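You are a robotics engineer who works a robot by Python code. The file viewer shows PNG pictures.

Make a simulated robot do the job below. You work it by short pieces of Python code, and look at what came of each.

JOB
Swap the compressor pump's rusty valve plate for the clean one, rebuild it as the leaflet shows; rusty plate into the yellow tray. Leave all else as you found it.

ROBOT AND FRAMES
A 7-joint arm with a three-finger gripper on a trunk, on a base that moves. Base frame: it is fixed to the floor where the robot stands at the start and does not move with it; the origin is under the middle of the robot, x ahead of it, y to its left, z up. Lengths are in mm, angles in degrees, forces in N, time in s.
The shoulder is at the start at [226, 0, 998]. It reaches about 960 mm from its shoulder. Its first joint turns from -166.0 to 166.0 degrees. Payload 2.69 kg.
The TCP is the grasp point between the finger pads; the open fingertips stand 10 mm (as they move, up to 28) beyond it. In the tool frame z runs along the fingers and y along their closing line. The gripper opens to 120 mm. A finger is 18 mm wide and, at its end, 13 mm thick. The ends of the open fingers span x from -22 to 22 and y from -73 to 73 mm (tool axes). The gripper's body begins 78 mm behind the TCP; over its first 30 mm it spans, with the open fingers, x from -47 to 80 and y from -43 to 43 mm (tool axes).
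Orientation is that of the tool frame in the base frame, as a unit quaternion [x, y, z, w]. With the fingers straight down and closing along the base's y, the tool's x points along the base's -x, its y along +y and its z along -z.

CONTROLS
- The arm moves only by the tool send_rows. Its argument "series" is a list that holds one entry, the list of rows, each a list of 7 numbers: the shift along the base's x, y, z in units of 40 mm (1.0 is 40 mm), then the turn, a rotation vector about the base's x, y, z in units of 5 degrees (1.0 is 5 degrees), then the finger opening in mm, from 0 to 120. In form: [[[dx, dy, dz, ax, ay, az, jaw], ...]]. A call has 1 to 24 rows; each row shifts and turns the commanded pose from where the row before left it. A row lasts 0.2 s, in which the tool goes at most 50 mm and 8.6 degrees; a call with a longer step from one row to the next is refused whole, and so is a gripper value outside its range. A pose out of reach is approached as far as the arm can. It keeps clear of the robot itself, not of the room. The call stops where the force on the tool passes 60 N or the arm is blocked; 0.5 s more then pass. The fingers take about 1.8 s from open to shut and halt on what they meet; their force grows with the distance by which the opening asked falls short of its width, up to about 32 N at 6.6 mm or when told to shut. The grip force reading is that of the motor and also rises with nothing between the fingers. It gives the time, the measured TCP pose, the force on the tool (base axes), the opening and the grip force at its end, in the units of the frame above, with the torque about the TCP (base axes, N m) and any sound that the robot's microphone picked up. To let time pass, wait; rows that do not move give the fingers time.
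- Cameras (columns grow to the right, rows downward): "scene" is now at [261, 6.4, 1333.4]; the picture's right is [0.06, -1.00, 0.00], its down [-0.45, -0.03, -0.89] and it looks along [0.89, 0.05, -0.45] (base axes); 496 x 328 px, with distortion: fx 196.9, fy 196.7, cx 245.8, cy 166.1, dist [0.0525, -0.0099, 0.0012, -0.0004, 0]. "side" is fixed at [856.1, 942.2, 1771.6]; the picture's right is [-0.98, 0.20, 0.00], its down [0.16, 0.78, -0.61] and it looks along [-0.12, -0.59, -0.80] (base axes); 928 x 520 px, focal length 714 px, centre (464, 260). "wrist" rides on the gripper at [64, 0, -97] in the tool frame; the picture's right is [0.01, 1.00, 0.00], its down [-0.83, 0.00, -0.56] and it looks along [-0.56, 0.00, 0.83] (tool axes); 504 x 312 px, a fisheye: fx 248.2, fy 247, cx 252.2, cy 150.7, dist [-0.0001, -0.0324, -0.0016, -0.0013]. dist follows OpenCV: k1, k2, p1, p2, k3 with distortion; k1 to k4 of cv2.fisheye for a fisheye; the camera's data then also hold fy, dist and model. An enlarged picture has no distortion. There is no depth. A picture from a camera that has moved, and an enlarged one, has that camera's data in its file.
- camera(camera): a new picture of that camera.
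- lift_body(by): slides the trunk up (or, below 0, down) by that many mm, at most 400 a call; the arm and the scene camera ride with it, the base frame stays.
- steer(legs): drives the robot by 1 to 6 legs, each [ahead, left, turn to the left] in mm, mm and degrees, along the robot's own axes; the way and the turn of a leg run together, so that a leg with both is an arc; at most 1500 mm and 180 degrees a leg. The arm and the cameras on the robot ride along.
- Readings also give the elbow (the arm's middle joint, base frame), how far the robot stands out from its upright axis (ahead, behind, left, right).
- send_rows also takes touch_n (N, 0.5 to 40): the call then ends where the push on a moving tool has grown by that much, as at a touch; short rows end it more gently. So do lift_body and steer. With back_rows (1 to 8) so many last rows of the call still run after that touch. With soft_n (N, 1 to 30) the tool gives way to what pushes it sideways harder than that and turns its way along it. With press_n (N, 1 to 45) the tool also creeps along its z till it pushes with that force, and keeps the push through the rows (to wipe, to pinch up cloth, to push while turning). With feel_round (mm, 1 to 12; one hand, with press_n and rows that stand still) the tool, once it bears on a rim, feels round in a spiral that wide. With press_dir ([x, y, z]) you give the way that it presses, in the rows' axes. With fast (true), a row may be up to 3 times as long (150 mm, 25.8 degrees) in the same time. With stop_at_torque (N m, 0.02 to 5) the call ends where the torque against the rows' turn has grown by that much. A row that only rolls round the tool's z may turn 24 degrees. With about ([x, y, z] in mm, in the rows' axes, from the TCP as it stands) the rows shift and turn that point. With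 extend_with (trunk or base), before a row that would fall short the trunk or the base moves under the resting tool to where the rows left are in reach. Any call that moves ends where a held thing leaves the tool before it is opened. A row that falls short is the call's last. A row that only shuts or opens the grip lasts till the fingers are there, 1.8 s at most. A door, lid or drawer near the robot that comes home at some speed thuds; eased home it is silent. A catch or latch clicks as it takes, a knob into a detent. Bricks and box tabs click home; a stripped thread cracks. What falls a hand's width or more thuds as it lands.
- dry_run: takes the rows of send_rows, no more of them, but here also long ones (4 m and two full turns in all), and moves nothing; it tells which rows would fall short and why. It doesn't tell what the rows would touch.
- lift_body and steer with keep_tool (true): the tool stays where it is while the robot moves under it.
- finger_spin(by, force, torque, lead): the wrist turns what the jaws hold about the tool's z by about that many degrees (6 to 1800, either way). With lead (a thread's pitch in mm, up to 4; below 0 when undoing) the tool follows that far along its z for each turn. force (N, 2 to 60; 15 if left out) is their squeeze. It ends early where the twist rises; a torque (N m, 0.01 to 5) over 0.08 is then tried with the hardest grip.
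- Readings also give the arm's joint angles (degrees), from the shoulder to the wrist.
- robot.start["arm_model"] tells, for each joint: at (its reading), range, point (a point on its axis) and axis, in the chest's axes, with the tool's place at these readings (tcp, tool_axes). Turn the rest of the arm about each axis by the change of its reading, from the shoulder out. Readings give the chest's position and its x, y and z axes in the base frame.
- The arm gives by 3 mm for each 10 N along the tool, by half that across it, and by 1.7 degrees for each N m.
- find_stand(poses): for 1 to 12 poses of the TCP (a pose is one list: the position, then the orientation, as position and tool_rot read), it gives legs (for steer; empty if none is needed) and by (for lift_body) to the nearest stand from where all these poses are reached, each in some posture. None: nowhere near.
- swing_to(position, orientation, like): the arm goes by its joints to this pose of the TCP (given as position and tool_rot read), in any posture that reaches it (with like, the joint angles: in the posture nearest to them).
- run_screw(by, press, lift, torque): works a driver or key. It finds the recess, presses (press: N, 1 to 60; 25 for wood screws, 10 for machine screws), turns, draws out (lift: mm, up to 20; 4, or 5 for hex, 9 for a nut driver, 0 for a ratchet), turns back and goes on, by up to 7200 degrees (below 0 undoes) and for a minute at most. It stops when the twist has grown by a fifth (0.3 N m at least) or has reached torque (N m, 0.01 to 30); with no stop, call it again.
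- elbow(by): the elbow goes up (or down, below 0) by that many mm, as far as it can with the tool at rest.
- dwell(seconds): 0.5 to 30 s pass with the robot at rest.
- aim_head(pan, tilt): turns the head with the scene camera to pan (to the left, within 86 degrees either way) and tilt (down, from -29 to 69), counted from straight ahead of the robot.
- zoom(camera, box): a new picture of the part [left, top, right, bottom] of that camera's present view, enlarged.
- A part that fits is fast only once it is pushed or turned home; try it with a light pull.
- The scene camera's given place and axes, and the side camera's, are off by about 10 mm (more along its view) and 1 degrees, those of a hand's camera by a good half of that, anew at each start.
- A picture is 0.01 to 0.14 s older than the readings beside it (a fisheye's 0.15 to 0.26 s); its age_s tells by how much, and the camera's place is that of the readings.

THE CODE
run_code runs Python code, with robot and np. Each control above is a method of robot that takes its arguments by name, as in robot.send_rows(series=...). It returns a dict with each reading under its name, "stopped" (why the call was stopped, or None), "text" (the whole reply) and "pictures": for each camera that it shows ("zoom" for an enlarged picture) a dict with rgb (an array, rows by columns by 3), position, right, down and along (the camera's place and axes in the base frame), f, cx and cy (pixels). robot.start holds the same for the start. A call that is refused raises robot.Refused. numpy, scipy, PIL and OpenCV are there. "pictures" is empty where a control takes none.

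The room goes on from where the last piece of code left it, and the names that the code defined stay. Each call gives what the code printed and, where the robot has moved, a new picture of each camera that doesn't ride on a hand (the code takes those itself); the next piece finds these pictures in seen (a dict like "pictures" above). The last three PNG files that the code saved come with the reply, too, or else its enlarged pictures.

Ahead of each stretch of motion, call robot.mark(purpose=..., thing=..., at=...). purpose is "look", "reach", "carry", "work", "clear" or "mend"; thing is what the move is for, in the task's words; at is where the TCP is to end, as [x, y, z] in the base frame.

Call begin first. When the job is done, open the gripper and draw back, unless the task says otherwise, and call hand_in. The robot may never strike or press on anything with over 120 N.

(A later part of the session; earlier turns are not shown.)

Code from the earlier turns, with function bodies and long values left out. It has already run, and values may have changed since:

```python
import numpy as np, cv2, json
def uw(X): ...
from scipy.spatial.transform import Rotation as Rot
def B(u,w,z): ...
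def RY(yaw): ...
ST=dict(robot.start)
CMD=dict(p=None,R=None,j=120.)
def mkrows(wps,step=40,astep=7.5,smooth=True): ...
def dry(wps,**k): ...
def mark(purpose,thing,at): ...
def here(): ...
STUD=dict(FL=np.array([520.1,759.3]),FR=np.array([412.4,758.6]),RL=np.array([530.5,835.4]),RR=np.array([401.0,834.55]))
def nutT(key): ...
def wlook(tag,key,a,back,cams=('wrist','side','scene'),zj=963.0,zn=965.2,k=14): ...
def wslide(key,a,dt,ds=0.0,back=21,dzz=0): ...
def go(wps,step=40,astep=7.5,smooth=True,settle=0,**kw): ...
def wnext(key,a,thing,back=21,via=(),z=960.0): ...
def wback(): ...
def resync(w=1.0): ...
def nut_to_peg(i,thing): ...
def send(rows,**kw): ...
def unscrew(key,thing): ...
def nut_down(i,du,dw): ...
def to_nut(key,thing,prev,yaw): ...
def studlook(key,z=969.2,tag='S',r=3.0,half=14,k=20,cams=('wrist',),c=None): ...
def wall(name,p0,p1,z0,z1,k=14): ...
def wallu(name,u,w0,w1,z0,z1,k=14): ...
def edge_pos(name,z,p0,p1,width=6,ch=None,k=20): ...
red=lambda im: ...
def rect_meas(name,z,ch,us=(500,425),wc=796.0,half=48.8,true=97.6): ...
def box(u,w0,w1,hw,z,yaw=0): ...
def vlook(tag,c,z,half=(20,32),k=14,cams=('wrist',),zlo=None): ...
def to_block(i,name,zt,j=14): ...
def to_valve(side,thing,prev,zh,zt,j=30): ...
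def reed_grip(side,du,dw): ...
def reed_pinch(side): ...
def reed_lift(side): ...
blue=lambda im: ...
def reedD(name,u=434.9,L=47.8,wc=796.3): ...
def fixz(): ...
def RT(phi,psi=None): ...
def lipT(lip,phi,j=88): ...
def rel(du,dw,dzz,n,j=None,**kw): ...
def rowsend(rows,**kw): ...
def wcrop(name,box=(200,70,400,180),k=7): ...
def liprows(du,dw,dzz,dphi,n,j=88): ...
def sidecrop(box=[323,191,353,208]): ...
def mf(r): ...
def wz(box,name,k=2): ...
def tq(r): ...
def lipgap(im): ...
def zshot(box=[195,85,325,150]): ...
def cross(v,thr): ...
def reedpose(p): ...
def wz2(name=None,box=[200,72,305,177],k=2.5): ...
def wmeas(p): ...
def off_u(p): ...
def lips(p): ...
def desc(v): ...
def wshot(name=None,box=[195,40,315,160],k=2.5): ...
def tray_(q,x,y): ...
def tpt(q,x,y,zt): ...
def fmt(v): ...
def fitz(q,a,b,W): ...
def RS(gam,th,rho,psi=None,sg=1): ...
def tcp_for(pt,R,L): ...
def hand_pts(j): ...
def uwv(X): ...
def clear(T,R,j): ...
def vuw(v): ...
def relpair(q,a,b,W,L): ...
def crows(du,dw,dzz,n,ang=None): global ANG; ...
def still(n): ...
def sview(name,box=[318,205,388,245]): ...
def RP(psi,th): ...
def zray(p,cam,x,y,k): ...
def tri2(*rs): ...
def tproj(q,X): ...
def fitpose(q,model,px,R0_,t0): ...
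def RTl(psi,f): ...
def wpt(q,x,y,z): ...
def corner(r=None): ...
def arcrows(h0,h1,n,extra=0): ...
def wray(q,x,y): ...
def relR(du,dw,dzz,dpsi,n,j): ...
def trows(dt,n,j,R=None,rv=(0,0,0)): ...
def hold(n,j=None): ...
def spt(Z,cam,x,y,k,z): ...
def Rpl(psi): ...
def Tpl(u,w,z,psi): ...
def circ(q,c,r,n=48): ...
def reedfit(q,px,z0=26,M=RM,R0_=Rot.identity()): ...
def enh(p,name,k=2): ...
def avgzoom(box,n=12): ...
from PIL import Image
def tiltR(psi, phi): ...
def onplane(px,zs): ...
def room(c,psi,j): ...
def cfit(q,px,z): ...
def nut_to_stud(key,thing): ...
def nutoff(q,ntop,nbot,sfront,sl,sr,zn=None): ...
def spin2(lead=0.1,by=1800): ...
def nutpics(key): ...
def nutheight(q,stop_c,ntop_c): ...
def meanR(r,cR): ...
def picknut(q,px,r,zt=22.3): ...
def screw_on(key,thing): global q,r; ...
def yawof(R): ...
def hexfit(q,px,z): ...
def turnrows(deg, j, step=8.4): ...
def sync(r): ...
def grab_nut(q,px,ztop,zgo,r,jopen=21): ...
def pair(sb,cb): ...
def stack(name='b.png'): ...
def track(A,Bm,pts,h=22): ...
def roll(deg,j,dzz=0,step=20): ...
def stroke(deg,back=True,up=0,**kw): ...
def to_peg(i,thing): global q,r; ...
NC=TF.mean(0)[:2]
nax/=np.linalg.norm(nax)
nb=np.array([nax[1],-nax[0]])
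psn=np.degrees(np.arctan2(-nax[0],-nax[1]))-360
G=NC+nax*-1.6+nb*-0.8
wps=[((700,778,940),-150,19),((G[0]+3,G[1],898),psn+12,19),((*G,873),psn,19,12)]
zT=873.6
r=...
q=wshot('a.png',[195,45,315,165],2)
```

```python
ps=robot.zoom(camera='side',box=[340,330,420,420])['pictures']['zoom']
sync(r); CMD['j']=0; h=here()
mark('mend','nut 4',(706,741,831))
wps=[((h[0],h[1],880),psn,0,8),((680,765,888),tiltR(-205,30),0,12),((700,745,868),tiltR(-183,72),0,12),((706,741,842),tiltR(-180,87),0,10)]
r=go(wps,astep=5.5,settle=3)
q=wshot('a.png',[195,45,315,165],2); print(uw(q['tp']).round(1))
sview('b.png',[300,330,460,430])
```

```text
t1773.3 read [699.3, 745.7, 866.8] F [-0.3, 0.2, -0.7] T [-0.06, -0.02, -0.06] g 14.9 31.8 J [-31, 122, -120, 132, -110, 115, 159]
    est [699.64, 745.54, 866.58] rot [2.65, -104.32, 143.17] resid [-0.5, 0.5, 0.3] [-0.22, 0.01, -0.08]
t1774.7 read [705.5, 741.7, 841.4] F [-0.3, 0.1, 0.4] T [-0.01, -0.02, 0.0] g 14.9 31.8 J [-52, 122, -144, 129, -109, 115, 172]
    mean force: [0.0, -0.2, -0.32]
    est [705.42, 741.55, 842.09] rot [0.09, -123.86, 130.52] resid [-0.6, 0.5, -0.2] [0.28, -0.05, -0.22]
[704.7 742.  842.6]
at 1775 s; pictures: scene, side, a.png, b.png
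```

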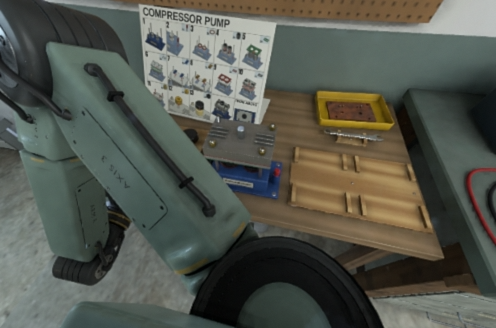

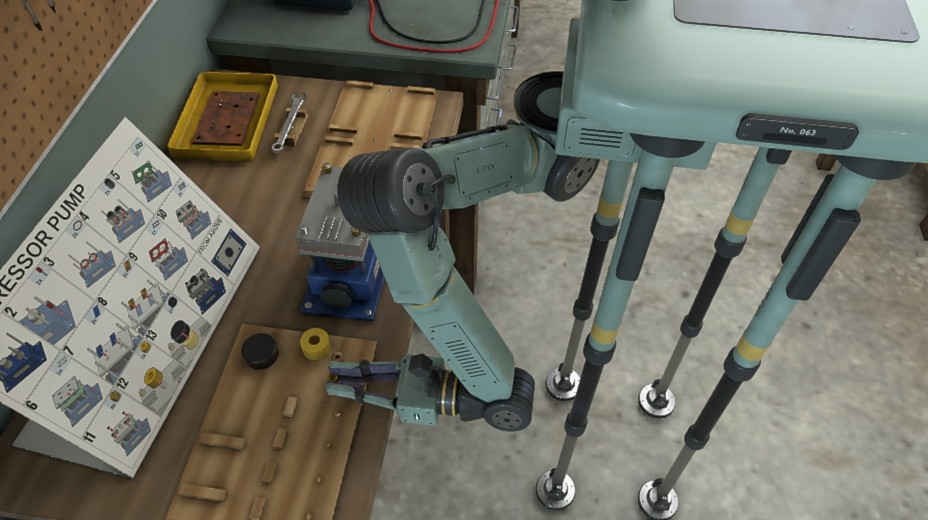

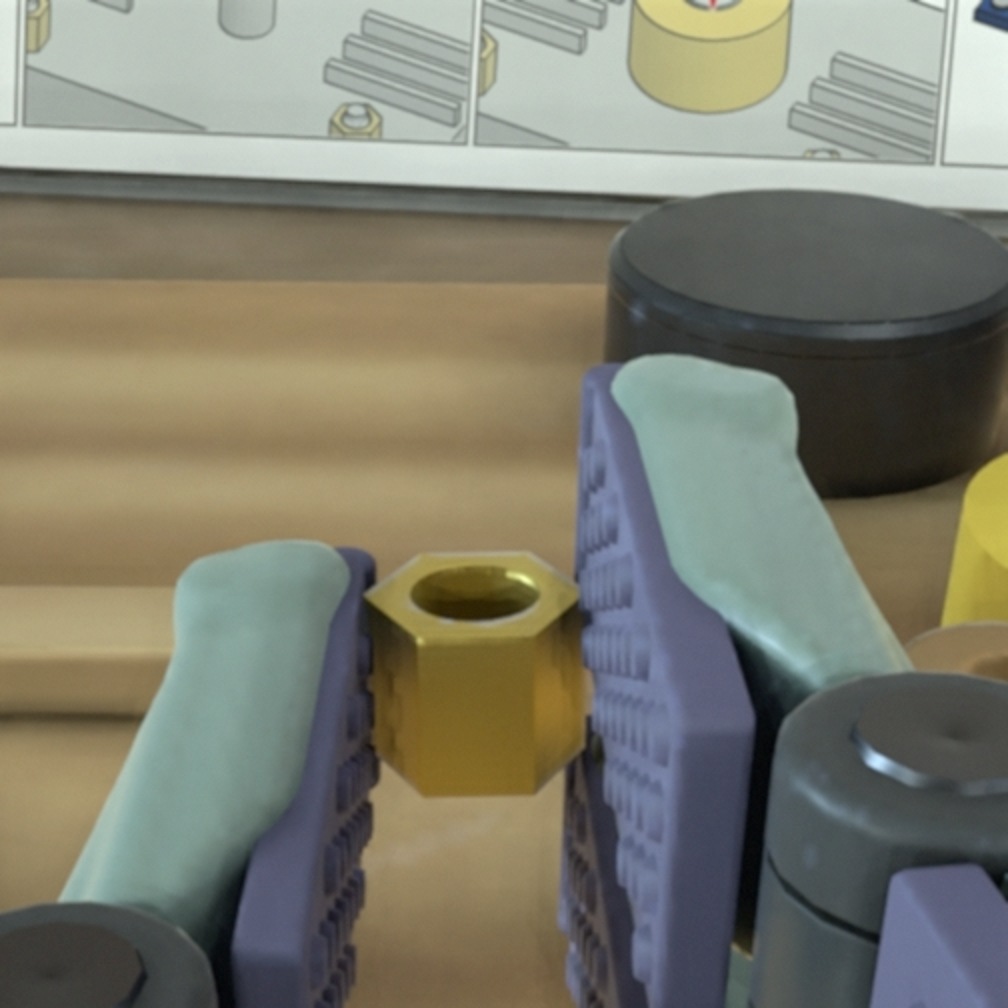

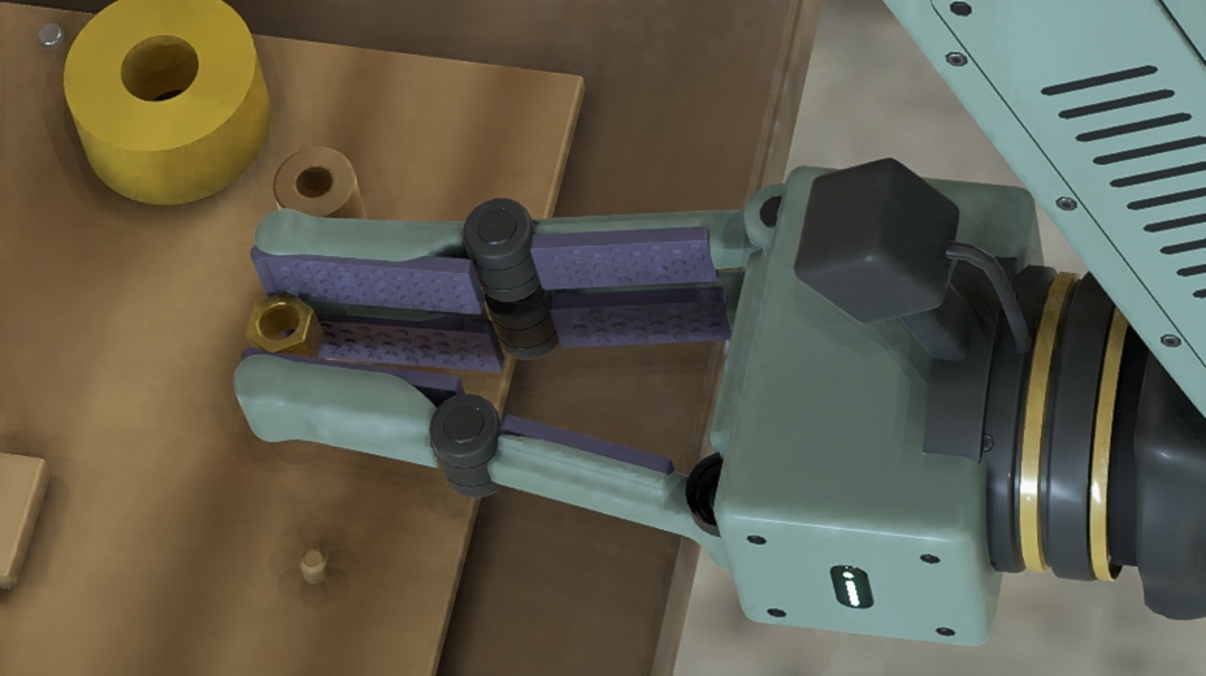

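```python
r=rowsend(rel(0,0,-14,4,0),touch_n=2.5)
r=rowsend((rel(0,0,0.6,1,0) if r['stopped'] else [])+hold(1,0)+hold(3,24))
q=wshot('a.png',[195,85,315,205],2); print(uw(q['tp']).round(1))
ps=robot.zoom(camera='side',box=[312,355,372,405])['pictures']['zoom']; Image.fromarray(ps['rgb']).save('b.png')
```

```text
t 1776.4 [705.8 741.4 829.8] F(u,w,z) [ 0.9 -0.3 -0.8] T [0.01, -0.03, -0.01] g 14.9 31.6 stopped in row 4: the force on the tool changed by as much as was asked; the commanded pose now lies on the row's line, as far along as the tool got
t 1777.7 [706.  741.  830.5] F(u,w,z) [0.2 0.3 1.4] T [0.04, 0.02, 0.01] g 23.6 0.2 None
[704.5 741.7 831.2]
at 1778 s; pictures: scene, side, a.png, b.png
```

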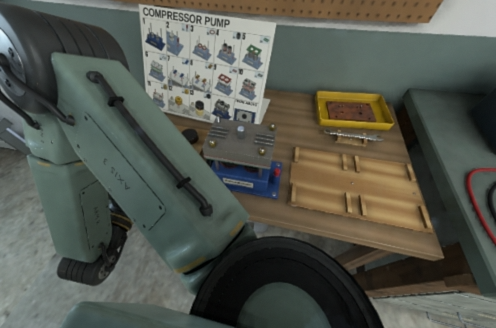

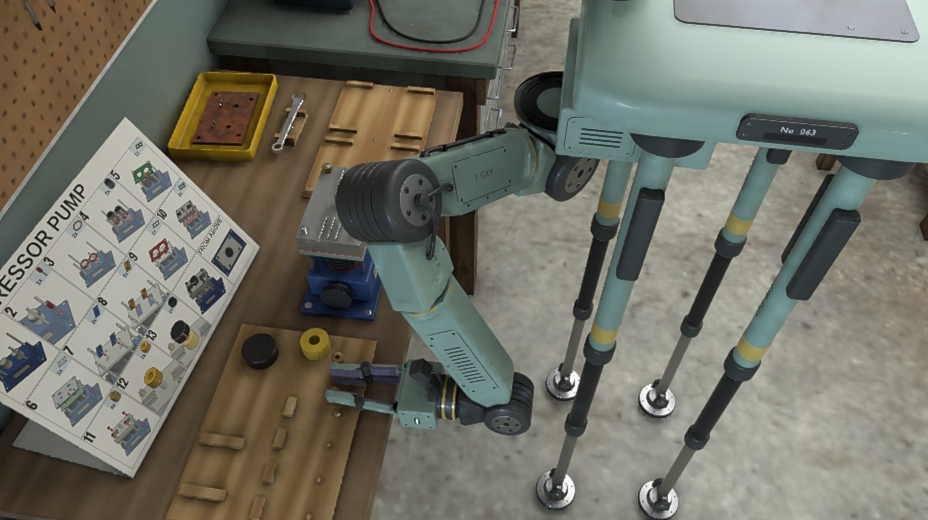

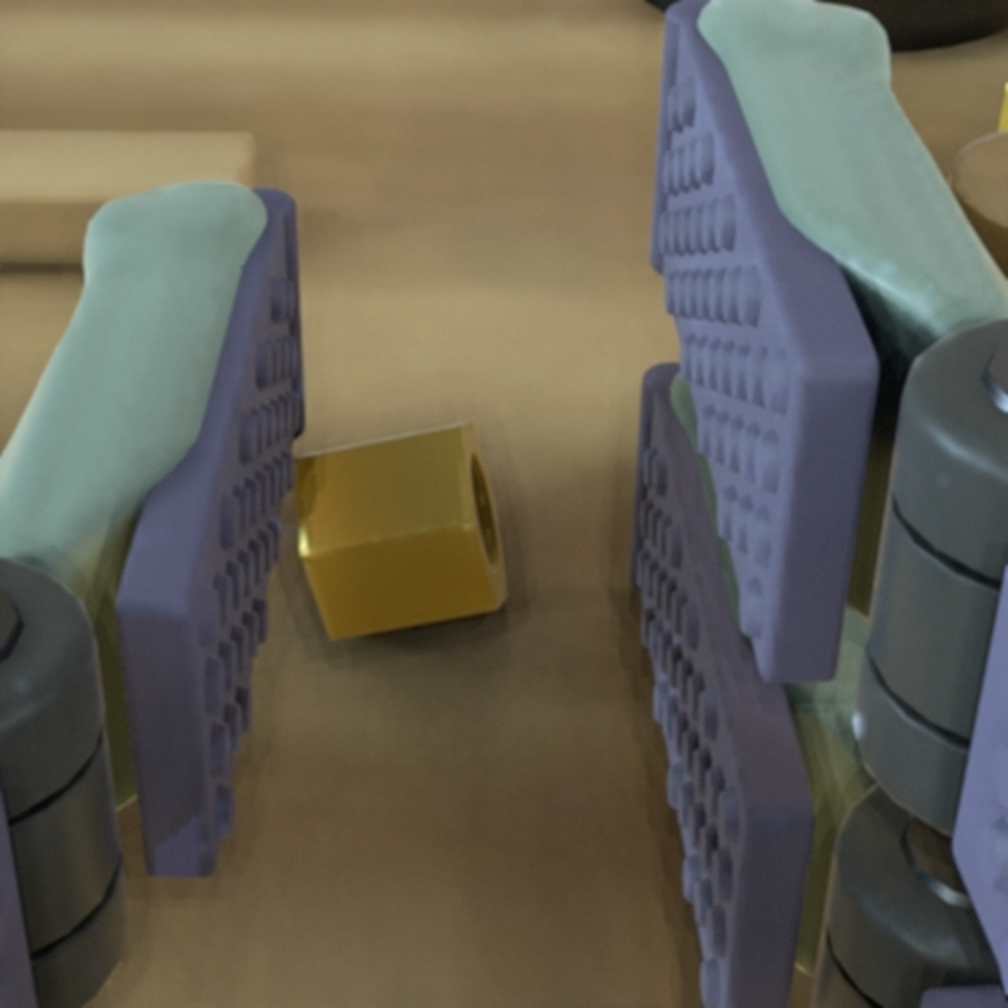

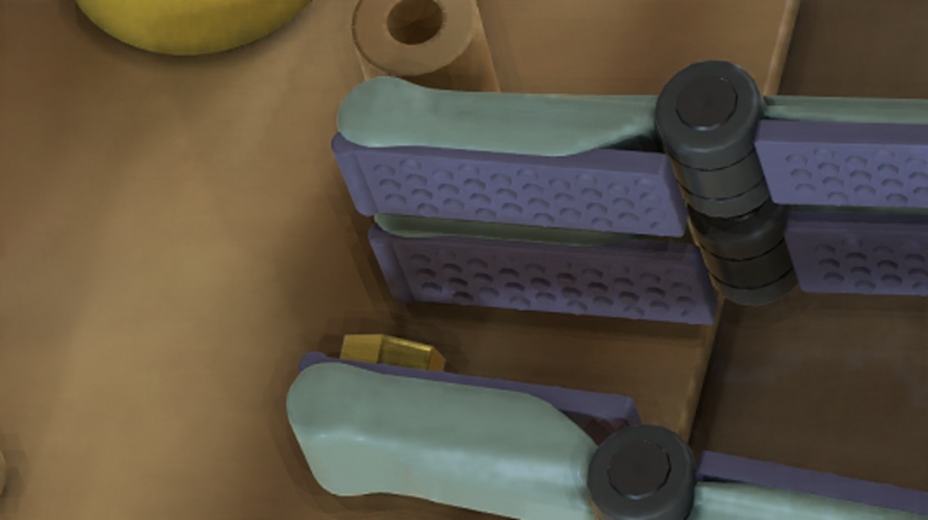

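```python
TF=np.array([wpt(q,*p,817.5) for p in [(297,459),(470,423),(478,524),(301,553)]]); print(TF.round(1))
NC=TF.mean(0)[:2]; nax=(TF[0]+TF[3]-TF[1]-TF[2])[:2]; print(NC,np.linalg.norm(nax)/2); nax/=np.linalg.norm(nax); print(nax)
psn=np.degrees(np.arctan2(-nax[0],-nax[1])); print(psn)
sync(r); CMD['j']=24
G=NC-nax*7.5
for phi in (20,35,50,70):
    Rl=tiltR(-phi,-90); T=tcp_for((*STUD['RL'],978),Rl,np.array([7.5,0,24]))
    w2=[((706,738,865),tiltR(-180,80),24),((705,755,895),tiltR(-150,40),24),((*G,875),psn,24),((*G,836),psn,24),((*G,900),psn,0),((660,760,1000),tiltR(-(phi+75)/2,-50),0),((T[0]+20,T[1]-20,T[2]+15),Rl,0),(T,Rl,0),((T[0],T[1],T[2]-10),Rl,0)]
    rows=mkrows(w2,step=250,astep=24,smooth=False)[0]
    d=robot.dry_run(series=[[[float(x) for x in r_] for r_ in rows]]); print(phi,vuw(Rl.apply([0,0,1])).round(2),vuw(Rl.apply([1,0,0])).round(2),len(rows),d['text'])
```

```text
[[717.1 769.6 817.5]
 [704.6 774.2 817.5]
 [704.2 761.6 817.5]
 [716.2 758.4 817.5]]
[710.5 765.9] 12.862399691614076
[ 1.  -0.3]
-72.1137767873585
20 [-0.3  0.9 -0. ] [ 0. -0. -1.] 18 would fall short: row 1, 13, 14, 15, 16, 17, 18 (row 1: joint 2, 6 at its end (1 is at the shoulder); short by 7.0 mm and 1.0 degrees; another posture of the arm reaches the last pose; with extend_with the robot looks for a place from which the rows are in reach)
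35 [-0.6  0.8 -0. ] [ 0. -0. -1.] 17 would fall short: row 1, 13, 14, 15, 16, 17 (row 1: joint 2, 6 at its end (1 is at the shoulder); short by 7.0 mm and 1.0 degrees; another posture of the arm reaches the last pose; with extend_with the robot looks for a place from which the rows are in reach)
50 [-0.8  0.6 -0. ] [ 0. -0. -1.] 17 would fall short: row 1, 13, 14, 15, 16, 17 (row 1: joint 2, 6 at its end (1 is at the shoulder); short by 7.0 mm and 1.0 degrees; another posture of the arm reaches the last pose; with extend_with the robot looks for a place from which the rows are in reach)
70 [-0.9  0.3 -0. ] [ 0. -0. -1.] 17 would fall short: row 1, 13, 14, 15, 16, 17 (row 1: joint 2, 6 at its end (1 is at the shoulder); short by 7.0 mm and 1.0 degrees; another posture of the arm reaches the last pose; with extend_with the robot looks for a place from which the rows are in reach)
at 1778 s; pictures: scene, side
```

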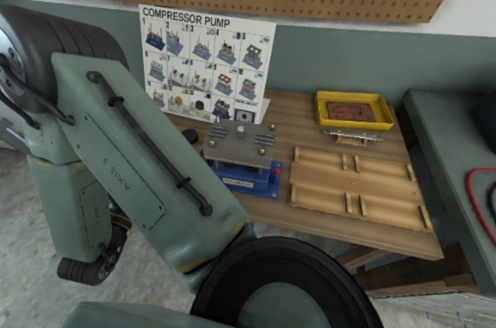

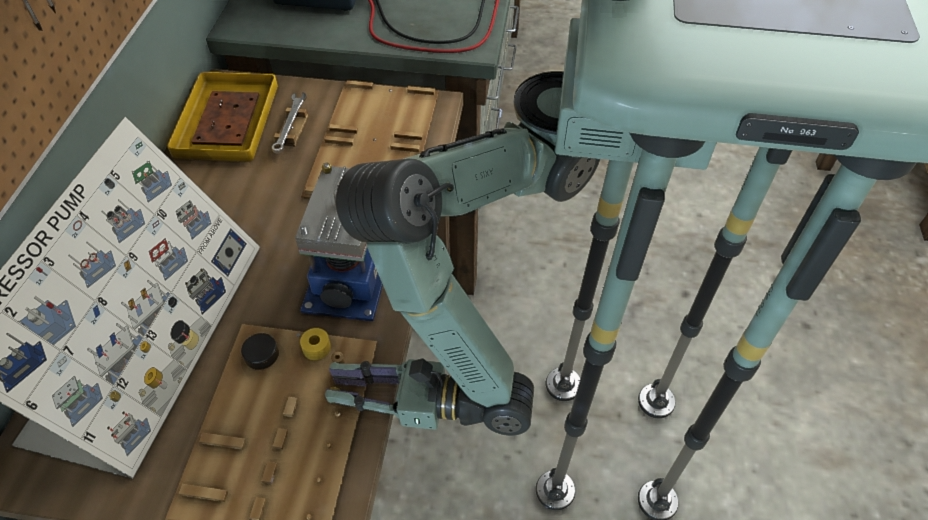

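```python
print(here(), CMD['j'], CMD['R'].as_quat())
p=robot.camera(camera='wrist')['pictures']['wrist']; Image.fromarray(p['rgb']).resize((1008,624),Image.BICUBIC).save('a.png')
p=robot.camera(camera='side')['pictures']['side']; Image.fromarray(p['rgb']).save('b.png')
p=robot.camera(camera='scene')['pictures']['scene']; Image.fromarray(p['rgb']).resize((992,656),Image.BICUBIC).save('c.png')
```

```text
[705.2 741.4 830.9] 24 [ 0.7 -0.1  0.7  0.1]
at 1778 s; pictures: a.png, b.png, c.png
```

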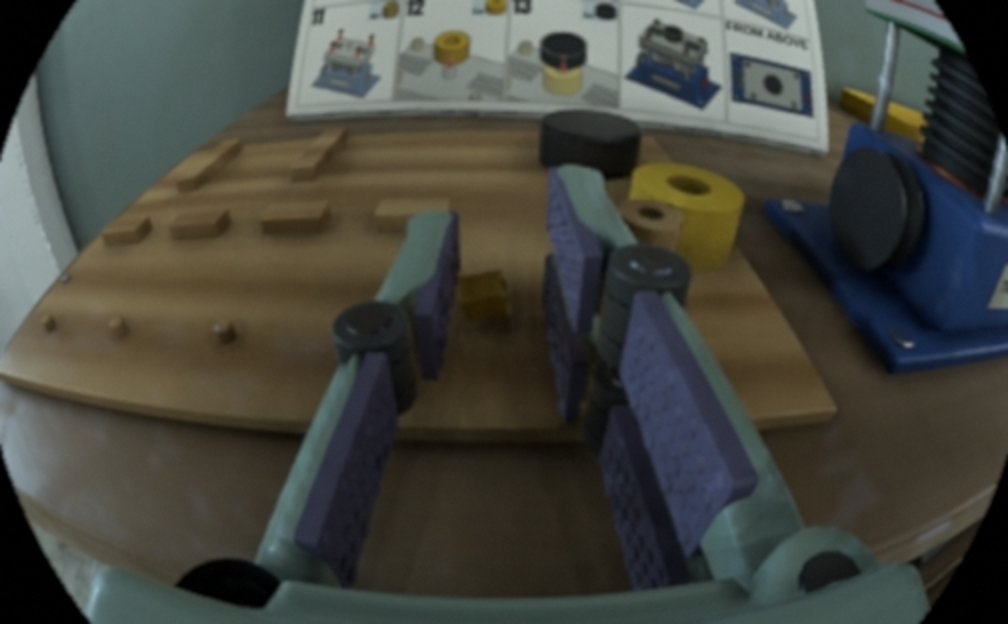

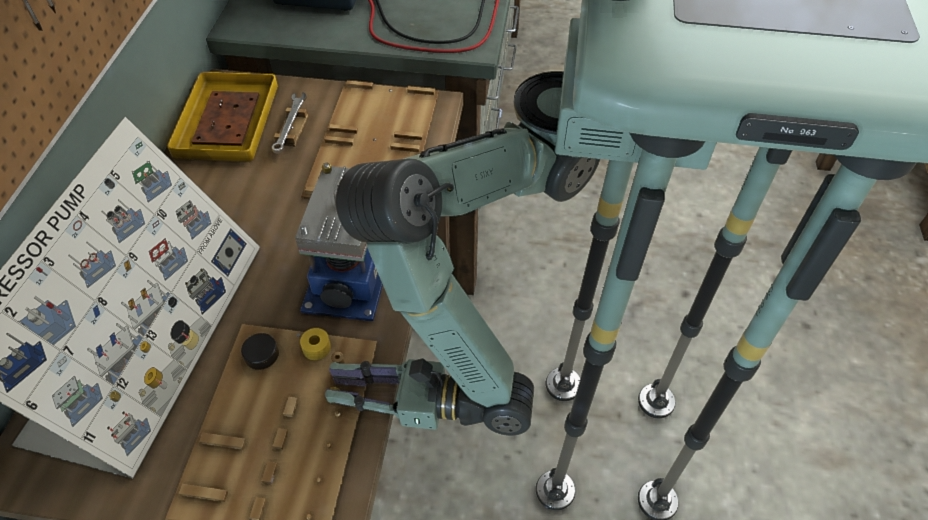

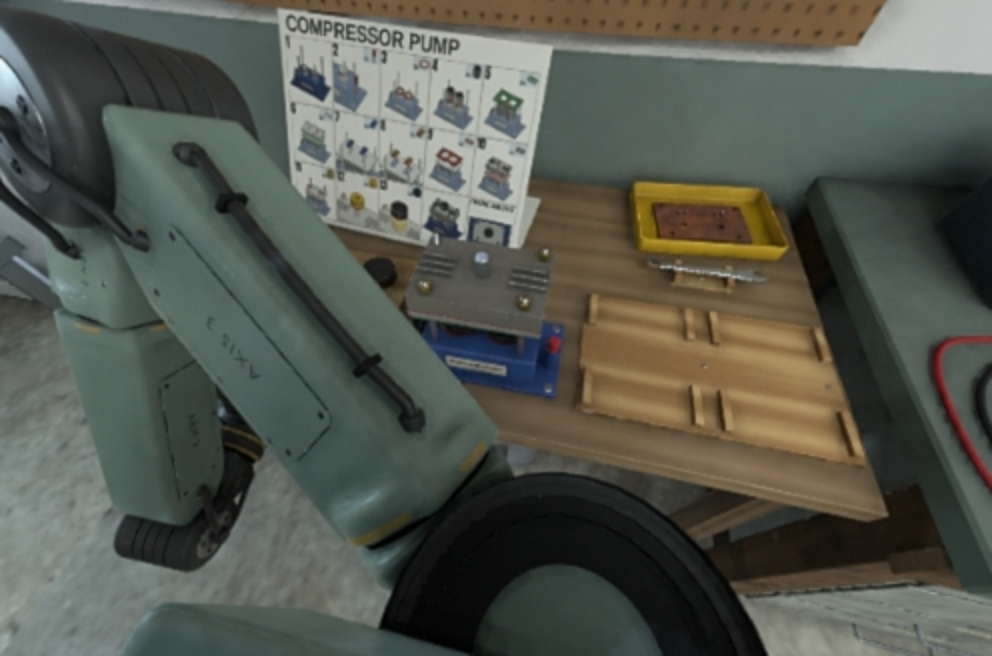

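```python
def dry2(wps):
    p,R=CMD['p'].copy(),CMD['R']; rows=[]
    for w in wps:
        P=B(*w[0]); Rn=w[1] if isinstance(w[1],Rot) else RY(w[1])
        rv=(Rn*R.inv()).as_rotvec(degrees=True); rows.append([*map(float,(P-p)/40),*map(float,rv/5),20.]); p,R=P,Rn
    r=robot.dry_run(series=[rows]); print(len(rows),r['text']); return r
ret=[((706,741,842),tiltR(-180,87)),((700,745,868),tiltR(-183,72)),((695,760,885),tiltR(-210,35)),((706,766,875),tiltR(-240,8)),((708,766,855),tiltR(-252,0)),((708,766,835),tiltR(-252,0))]
up=[((708,766,870),tiltR(-252,0)),((690,790,930),tiltR(-255,25)),((640,820,990),tiltR(-260,55))]
for ps in (-250,-260,-270,-280):
    print(ps); r=dry2(ret+up+[((590,835,1000),tiltR(ps,80)),((554,835,995),tiltR(ps,90)),((554,835,976),tiltR(ps,90))])
print(r.keys())
print(ST['text'] if 'text' in ST else ST)
```

```text
-250
12 would fall short: row 9, 10, 11, 12 (row 9: joint 2, 6, 7 at its end (1 is at the shoulder); short by 50.0 mm and 18.0 degrees; another posture of the arm reaches the last pose; with extend_with the robot looks for a place from which the rows are in reach)
-260
12 would fall short: row 9, 10, 11, 12 (row 9: joint 2, 6, 7 at its end (1 is at the shoulder); short by 50.0 mm and 18.0 degrees; another posture of the arm reaches the last pose; with extend_with the robot looks for a place from which the rows are in reach)
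-270
12 would fall short: row 9, 10, 11, 12 (row 9: joint 2, 6, 7 at its end (1 is at the shoulder); short by 50.0 mm and 18.0 degrees; another posture of the arm reaches the last pose; with extend_with the robot looks for a place from which the rows are in reach)
-280
12 would fall short: row 9, 10, 11, 12 (row 9: joint 2, 6, 7 at its end (1 is at the shoulder); short by 50.0 mm and 18.0 degrees; another posture of the arm reaches the last pose; with extend_with the robot looks for a place from which the rows are in reach)
dict_keys(['stopped', 'text', 'would fall short', 'pictures'])
time_s: 1774.7
position: [929.5, 428.8, 841.4]
tool_rot: [0.717, -0.12, 0.678, 0.114]
wrist_force: [0.0, -0.3, 0.4]
mean force: [0.0, -0.2, -0.32]
torque: [-0.02, 0.0, 0.0]
grip_width: 14.9
grip_force: 31.8
joint angles: [-51.8, 122.3, -144.5, 128.9, -109.1, 115.1, 171.6]
elbow: [833.5, 375.3, 1168.7]
joints allow a turn about the tool's z of: [0.0, -340.0]
trunk travel left (down, up): [-577.0, 36.0]
robot x, y, heading: [360.0, 262.3, -19.3]
stands out: [511.0, 306.0, 387.0, 306.0]
chest position: [478.5, 221.3, 1000.5]
chest axes: [[0.943, -0.3329, 0.0], [0.3329, 0.943, 0.0], [0.0, 0.0, 1.0]]
head pan, tilt: [13.9, 55.1]
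at 1778 s; pictures: scene, side
```

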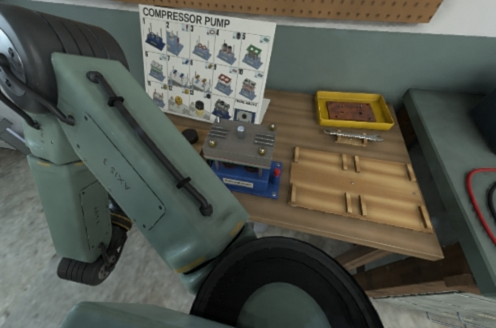

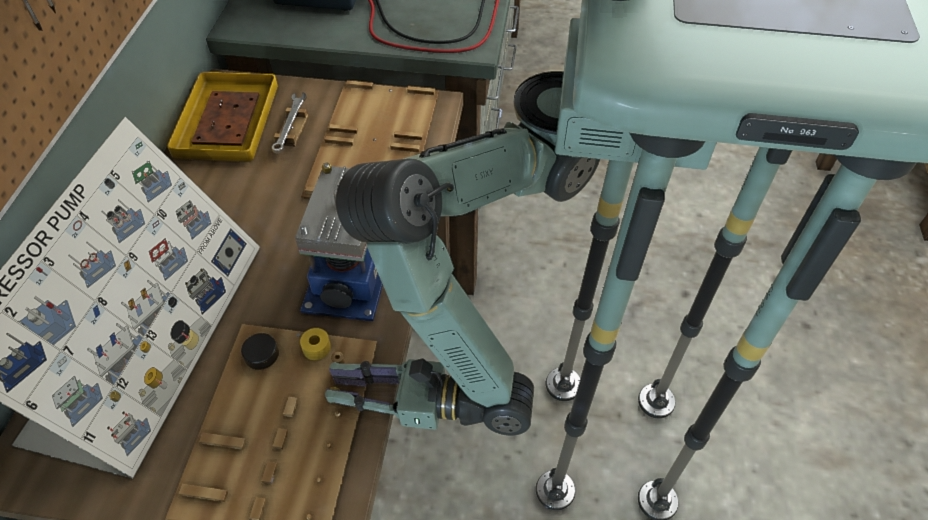

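```python
AM=robot.start['arm_model']
from scipy.optimize import least_squares
Q0=np.array(AM['at']); PT=np.array(AM['point']); AX=np.array(AM['axis']); RG=np.array(AM['range'])
CHp=np.array(ST['chest position']); CHR=np.array(ST['chest axes']).T
def fk(q,chp=None,full=False):
    chp=CHp if chp is None else chp
    R=np.eye(3); t=np.zeros(3); pts=[]
    for i in range(7):
        pts.append(R@PT[i]+t)
        Ri=Rot.from_rotvec(AX[i]/np.linalg.norm(AX[i])*np.radians(q[i]-Q0[i])).as_matrix()
        t=t+R@(PT[i]-Ri@PT[i]); R=R@Ri
    p=chp+CHR@(R@np.array(AM['tcp'])+t); Rt=CHR@R@np.array(AM['tool_axes']).T
    if full: return p,Rt,[uw(chp+CHR@x) for x in pts]
    return p,Rt
qn=np.array(ST['joint angles']); p,Rt,pts=fk(qn,full=True); print(p,ST['position'],Rot.from_matrix(Rt).as_quat()); print(np.round(pts,0))
def ik(pos,R,q0,w=0.02,chp=None):
    P=B(*pos)
    def f(q):
        p,Rt=fk(q,chp); return np.r_[p-P,3*(Rot.from_matrix(Rt)*R.inv()).as_rotvec(degrees=True),w*(q-q0)]
    s=least_squares(f,np.clip(q0,RG[:,0]+.01,RG[:,1]-.01),bounds=(RG[:,0],RG[:,1])); e=f(s.x); return s.x,np.linalg.norm(e[:3]),np.linalg.norm(e[3:6])/3
rng=np.random.default_rng(0)
for ps in (-230,-250,-270,-290):
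    R=tiltR(ps,90); pos=tcp_for((*STUD['RL'],975),R,[-6,0,22.7]); sols=[]
    for k in range(14):
        q,e1,e2=ik(pos,R,rng.uniform(RG[:,0],RG[:,1]),w=0.001)
        if e1<0.5 and e2<0.3: sols.append(q.round(0))
    print(ps,np.round(pos)); 
    for s in sols: print('   ',s,fk(s,full=True)[2][3].round(0))
```

```text
[929.3 428.5 841.2] [929.5, 428.8, 841.4] [ 0.7 -0.1  0.7  0.1]
[[ 363.  482. 1100.]
 [ 363.  482. 1000.]
 [ 434.  539. 1058.]
 [ 624.  666. 1168.]
 [ 673.  622. 1068.]
 [ 706.  507.  854.]
 [ 706.  577.  850.]]
-230 [548. 821. 981.]
    [  80.  -34. -137.  122.   60.   84.   38.] [586. 469. 717.]
    [145. -30. 147. 122.  77. 115.  26.] [495. 641. 704.]
    [145. -30. 147. 122.  77. 115.  26.] [495. 641. 704.]
    [-121.  111.  105.  122.  -27.   57.  118.] [ 673.  340. 1121.]
    [  57.  -66. -101.  122. -150.  -58. -115.] [661. 333. 860.]
    [  60.  -58. -107.  122. -142.  -63. -123.] [650. 359. 819.]
    [  74.  -38. -129.  122. -124.  -79. -139.] [601. 445. 731.]
    [ -35.   30.  -33.  122. -103. -115. -154.] [495. 641. 704.]
    [-39.  29. -28. 122.  76. 113.  26.] [501. 630. 701.]
    [-115.  124.  116.  122.  -42.   65.  132.] [ 656.  384. 1189.]
-250 [552. 828. 981.]
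    [  72.  -65. -107.  106.   25.   80.   68.] [688. 415. 858.]
    [-53.  35.  -6. 106.  61. 115.  31.] [551. 622. 726.]
    [-99. 124. 125. 106. 145. -85. -52.] [ 673.  465. 1185.]
    [-107.   64.   72.  106.   26.   80.   67.] [687. 422. 852.]
-270 [553. 835. 981.]
    [ -95.   72.   75.   91. -164.  -97. -105.] [709. 490. 898.]
    [ -80.   51.   43.   91. -144. -108. -128.] [649. 560. 794.]
    [ -81.  124.  136.   91.  148. -105.  -51.] [ 667.  558. 1181.]
    [ -81.  124.  136.   91.  148. -105.  -51.] [ 667.  558. 1181.]
    [  89.  -63. -117.   91. -155. -101. -115.] [691. 511. 851.]
    [  89.  -63. -116.   91. -156. -101. -114.] [691. 511. 851.]
    [-81. 124. 136.  91. -32. 105. 129.] [ 667.  558. 1181.]
    [-70.  46.  28.  91.  42. 114.  45.] [619. 596. 773.]
    [  88.  -65. -114.   91. -157. -100. -112.] [696. 506. 861.]
-290 [552. 843. 981.]
    [-81.  77.  77.  78.  11. 115.  79.] [704. 575. 927.]
at 1778 s; pictures: none, as the robot has not moved
```

```python
TUBE=np.array([666.1,767.9])
for ps in (-160,-170,-180,-190):
  for ph in (82,86,90):
    R=tiltR(ps,ph); pos=tcp_for((TUBE[0]-1.2,TUBE[1],838.8+6),R,[-6,0,22.7])
    q,e1,e2=ik(pos,R,qn,w=0.002); print(ps,ph,np.round(pos),q.round(0),round(e1,1),round(e2,1))
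```

```text
-160 82 [657. 748. 854.] [ -35.  124. -139.  147. -134.  115.  167.] 15.2 3.4
-160 86 [657. 747. 852.] [ -40.  124. -146.  147. -134.  115.  172.] 18.5 3.3
-160 90 [657. 747. 851.] [ -41.  124. -147.  147. -135.  115.  172.] 18.5 6.5
-170 82 [661. 747. 854.] [ -35.  124. -135.  144. -124.  115.  168.] 8.0 2.5
-170 86 [661. 746. 852.] [ -42.  124. -142.  142. -122.  115.  172.] 13.3 3.1
-170 90 [661. 746. 851.] [ -46.  124. -146.  141. -121.  115.  172.] 14.8 5.6
-180 82 [665. 746. 854.] [ -41.  124. -136.  137. -111.  115.  171.] 7.5 1.0
-180 86 [665. 746. 852.] [ -46.  124. -141.  136. -110.  115.  172.] 8.9 2.6
-180 90 [665. 745. 851.] [ -50.  124. -146.  134. -108.  115.  172.] 9.5 4.7
-190 82 [669. 747. 854.] [ -44.  124. -137.  130. -101.  115.  172.] 4.1 0.3
-190 86 [669. 746. 852.] [ -49.  124. -142.  128. -100.  115.  172.] 4.2 1.7
-190 90 [669. 746. 851.] [ -53.  124. -147.  127.  -98.  115.  172.] 4.8 3.2
at 1778 s; pictures: none, as the robot has not moved
```

```python
for dz_ in (0,30):
 for ps in (-190,-200,-210,-220,-230):
  for ph in (80,84,88):
    R=tiltR(ps,ph); pos=tcp_for((TUBE[0]-1.2,TUBE[1],838.8+6),R,[-6,0,22.7])
    q,e1,e2=ik(pos,R,qn,w=0.002,chp=CHp+[0,0,dz_]); print(dz_,ps,ph,np.round(pos),q.round(0),round(e1,1),round(e2,1))
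z=robot.zoom(camera='side',box=[270,310,430,430])['pictures']['zoom']; Image.fromarray(z['rgb']).save('b.png'); print(z['rgb'].shape)
```

```text
0 -190 80 [669. 747. 855.] [ -42.  124. -134.  131. -102.  115.  170.] 3.1 0.4
0 -190 84 [669. 746. 853.] [ -47.  124. -140.  129. -100.  115.  172.] 4.2 0.8
0 -190 88 [669. 746. 852.] [ -51.  124. -145.  128.  -99.  115.  172.] 4.3 2.5
0 -200 80 [672. 748. 855.] [ -45.  124. -136.  123.  -92.  115.  170.] 0.1 0.0
0 -200 84 [672. 747. 853.] [ -49.  124. -142.  122.  -91.  115.  172.] 0.0 0.0
0 -200 88 [673. 747. 852.] [ -54.  124. -147.  121.  -90.  115.  172.] 1.5 1.0
0 -210 80 [676. 749. 855.] [ -47.  124. -139.  115.  -84.  115.  170.] 0.0 0.0
0 -210 84 [676. 749. 853.] [ -52.  123. -145.  114.  -83.  115.  170.] 0.0 0.0
0 -210 88 [676. 748. 852.] [ -54.  123. -147.  114.  -83.  115.  171.] 0.8 2.1
0 -220 80 [679. 752. 855.] [ -50.  123. -143.  107.  -76.  115.  168.] 0.0 0.0
0 -220 84 [679. 751. 853.] [ -53.  123. -147.  106.  -76.  115.  169.] 0.6 1.2
0 -220 88 [679. 751. 852.] [ -53.  123. -147.  107.  -77.  115.  169.] 2.4 4.9
0 -230 80 [681. 754. 855.] [ -52.  122. -147.  100.  -69.  115.  167.] 0.7 1.1
0 -230 84 [682. 754. 853.] [ -52.  122. -147.  101.  -70.  115.  168.] 3.0 4.6
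0 -230 88 [682. 753. 852.] [ -52.  122. -147.  102.  -71.  115.  168.] 5.1 8.2
30 -190 80 [669. 747. 855.] [ -43.  120. -137.  129. -103.  115.  172.] 1.2 0.8
30 -190 84 [669. 746. 853.] [ -47.  120. -141.  128. -102.  115.  172.] 3.9 2.5
30 -190 88 [669. 746. 852.] [ -51.  120. -146.  126. -100.  115.  172.] 6.5 4.2
30 -200 80 [672. 748. 855.] [ -46.  120. -138.  121.  -94.  115.  172.] 0.9 0.6
30 -200 84 [672. 747. 853.] [ -50.  119. -143.  120.  -93.  115.  172.] 2.7 1.7
30 -200 88 [673. 747. 852.] [ -54.  119. -147.  118.  -92.  115.  172.] 4.2 2.9
30 -210 80 [676. 749. 855.] [ -48.  119. -140.  113.  -86.  115.  172.] 0.0 0.0
30 -210 84 [676. 749. 853.] [ -54.  120. -147.  112.  -84.  114.  172.] 0.7 0.5
30 -210 88 [676. 748. 852.] [ -54.  119. -147.  112.  -84.  115.  172.] 1.5 2.9
30 -220 80 [679. 752. 855.] [ -50.  118. -144.  105.  -78.  115.  171.] 0.0 0.0
30 -220 84 [679. 751. 853.] [ -53.  118. -147.  105.  -77.  115.  171.] 0.6 1.3
30 -220 88 [679. 751. 852.] [ -53.  118. -147.  105.  -78.  115.  171.] 2.2 5.1
30 -230 80 [681. 754. 855.] [ -52.  118. -147.   98.  -70.  115.  170.] 0.4 0.7
30 -230 84 [682. 754. 853.] [ -52.  118. -147.   99.  -71.  115.  170.] 2.6 4.4
30 -230 88 [682. 753. 852.] [ -52.  118. -147.  100.  -72.  115.  171.] 4.6 8.0
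(520, 928, 3)
at 1778 s; pictures: b.png
```

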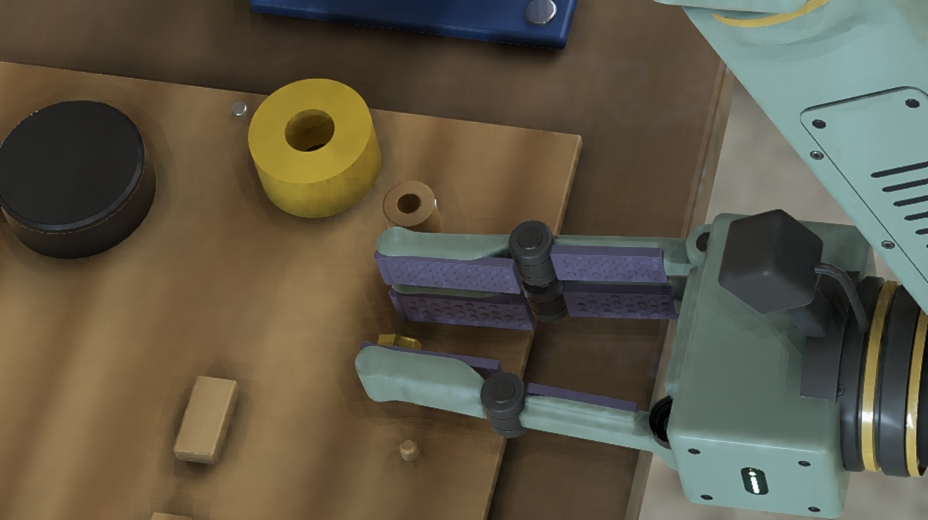

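```python
Rp=tiltR(-252,-2); pk=tcp_for((710.5,765.9,811),Rp,[-6,0,23.5]); print(np.round(pk,1))
ret=[((706,741,842),tiltR(-180,87),22,8),((705,745,868),tiltR(-184,72),22,20),((703,758,884),tiltR(-212,35),22,20),((pk[0],pk[1],872),tiltR(-244,6),22,20),((pk[0],pk[1],856),Rp,22,10)]
Rt_=tiltR(-203,84); tb=tcp_for((TUBE[0]-1.8,TUBE[1]-0.7,838.8+6),Rt_,[-6,0,23.5]); print(np.round(tb,1))
car=[(pk,Rp),((pk[0],pk[1],862),Rp),((698,764,888),tiltR(-232,24)),((684,754,884),tiltR(-212,58)),((tb[0],tb[1],tb[2]+16),tiltR(-203,80)),((tb[0],tb[1],tb[2]+6),tiltR(-203,83)),(tb,Rt_)]
dry2(ret+car); dry(ret)
```

```text
[704.  768.  834.3]
[673.2 746.3 853.2]
12 would fall short: row 10, 11, 12 (row 10: joint 2, 6 at its end (1 is at the shoulder); short by 11.0 mm and 14.0 degrees; another posture of the arm reaches the last pose; with extend_with the robot looks for a place from which the rows are in reach)
22 every row is in reach
at 1778 s; pictures: scene, side
```

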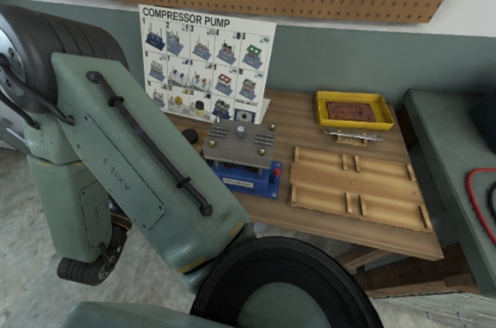

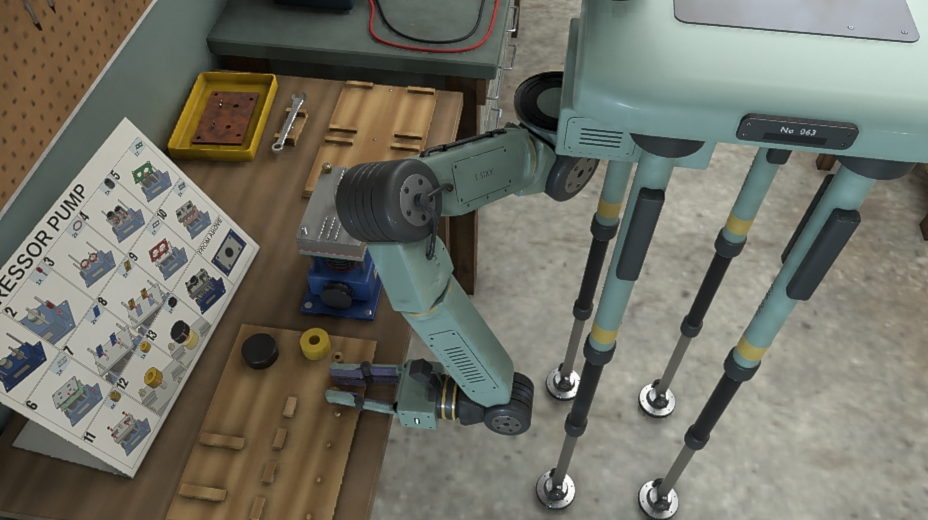

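```python
def dry3(wps):
    p,R=CMD['p'].copy(),CMD['R']; rows=[]
    for w in wps:
        P=B(*w[0]); Rn=w[1] if isinstance(w[1],Rot) else RY(w[1])
        rv=(Rn*R.inv()).as_rotvec(degrees=True); rows.append([*map(float,(P-p)/40),*map(float,rv/5),20.]); p,R=P,Rn
    return robot.dry_run(series=[rows])['text'][:150]
for ps in (-180,-190,-200,-210,-220):
  for ph in (70,76,82):
    Rt_=tiltR(ps,ph); tb=tcp_for((TUBE[0]-1.8,TUBE[1]-0.7,838.8+6.8),Rt_,[-6,0,23.5])
    car=[(pk,Rp),((pk[0],pk[1],862),Rp),((698,764,884),tiltR((ps-252)/2,22)),((tb[0]+6,tb[1]+4,tb[2]+20),tiltR(ps,ph-22)),((tb[0],tb[1],tb[2]+8),tiltR(ps,ph-6)),(tb,Rt_)]
    print(ps,ph,np.round(tb),dry3(ret+car))
```

```text
-180 70 [664. 747. 859.] every row is in reach
-180 76 [664. 746. 857.] every row is in reach
-180 82 [664. 745. 855.] would fall short: row 11 (row 11: joint 2, 6 at its end (1 is at the shoulder); short by 7.0 mm and 7.0 degrees; the last pose is in reach with the tr
-190 70 [668. 747. 859.] every row is in reach
-190 76 [668. 746. 857.] every row is in reach
-190 82 [668. 745. 855.] would fall short: row 11 (row 11: joint 2, 6 at its end (1 is at the shoulder); short by 7.0 mm and 8.0 degrees; another posture of the arm reaches th
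-200 70 [671. 748. 859.] every row is in reach
-200 76 [672. 747. 857.] every row is in reach
-200 82 [672. 746. 855.] would fall short: row 10 (row 10: joint 2, 6 at its end (1 is at the shoulder); short by 2.0 mm and 3.0 degrees; another posture of the arm reaches th
-210 70 [674. 750. 859.] every row is in reach
-210 76 [675. 749. 857.] every row is in reach
-210 82 [676. 748. 855.] every row is in reach
-220 70 [677. 752. 859.] every row is in reach
-220 76 [678. 751. 857.] every row is in reach
-220 82 [679. 750. 855.] every row is in reach
at 1778 s; pictures: scene, side
```

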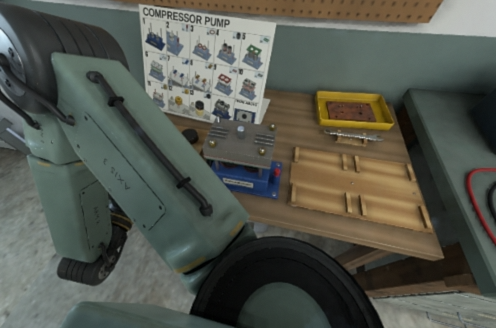

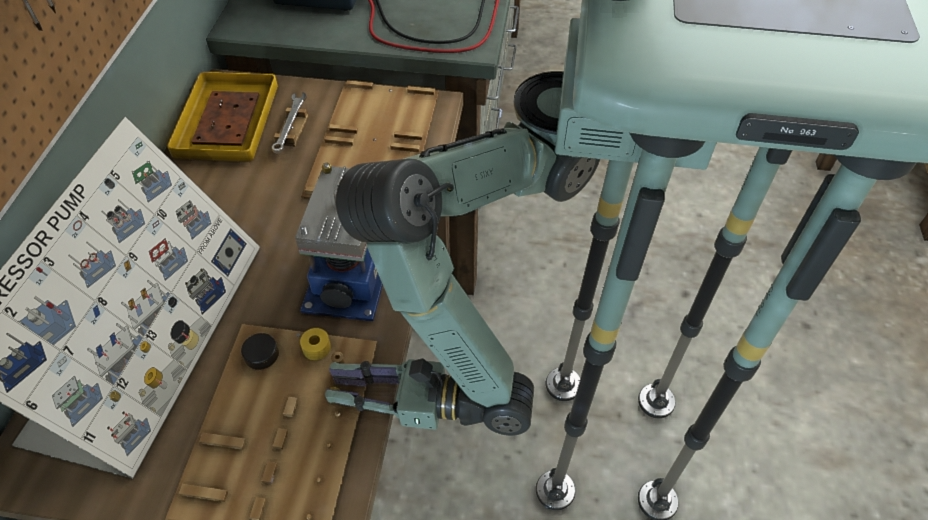

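```python
mark('mend','nut 4 lying on the board',pk)
r=go(ret,settle=3); print(r['stopped'],uw(r['position']),r['joint angles'],r['grip_width'])
q=wshot('a.png',[205,40,305,140],2); print(uw(q['tp']))
```

```text
t1782.6 read [705.1, 767.9, 854.9] F [-0.4, -0.4, -0.6] T [-0.01, -0.02, -0.01] g 21.9 0.1 J [9, 118, -94, 114, -65, 74, 172]
    mean force: [0.04, -0.03, 0.02]
    est [704.07, 767.77, 855.41] rot [-1.29, 1.94, 107.99] resid [0.1, -0.4, -1.1] [0.26, -0.08, 0.02]
t1782.9 read [705.1, 767.8, 855.0] F [-0.3, 0.4, 0.0] T [-0.01, -0.01, -0.03] g 21.9 0.0 J [9, 118, -94, 114, -65, 74, 172]
    mean force: [0.13, 0.27, -0.41]
    est [704.07, 767.77, 855.41] rot [-1.29, 1.94, 107.99] resid [0.0, -0.2, -0.3] [0.17, -0.06, 0.03]
None [705.1 767.8 855. ] [8.9, 117.8, -94.3, 114.1, -65.2, 73.6, 172.1] 21.9
[703.1 767.2 855.2]
at 1783 s; pictures: scene, side, a.png
```

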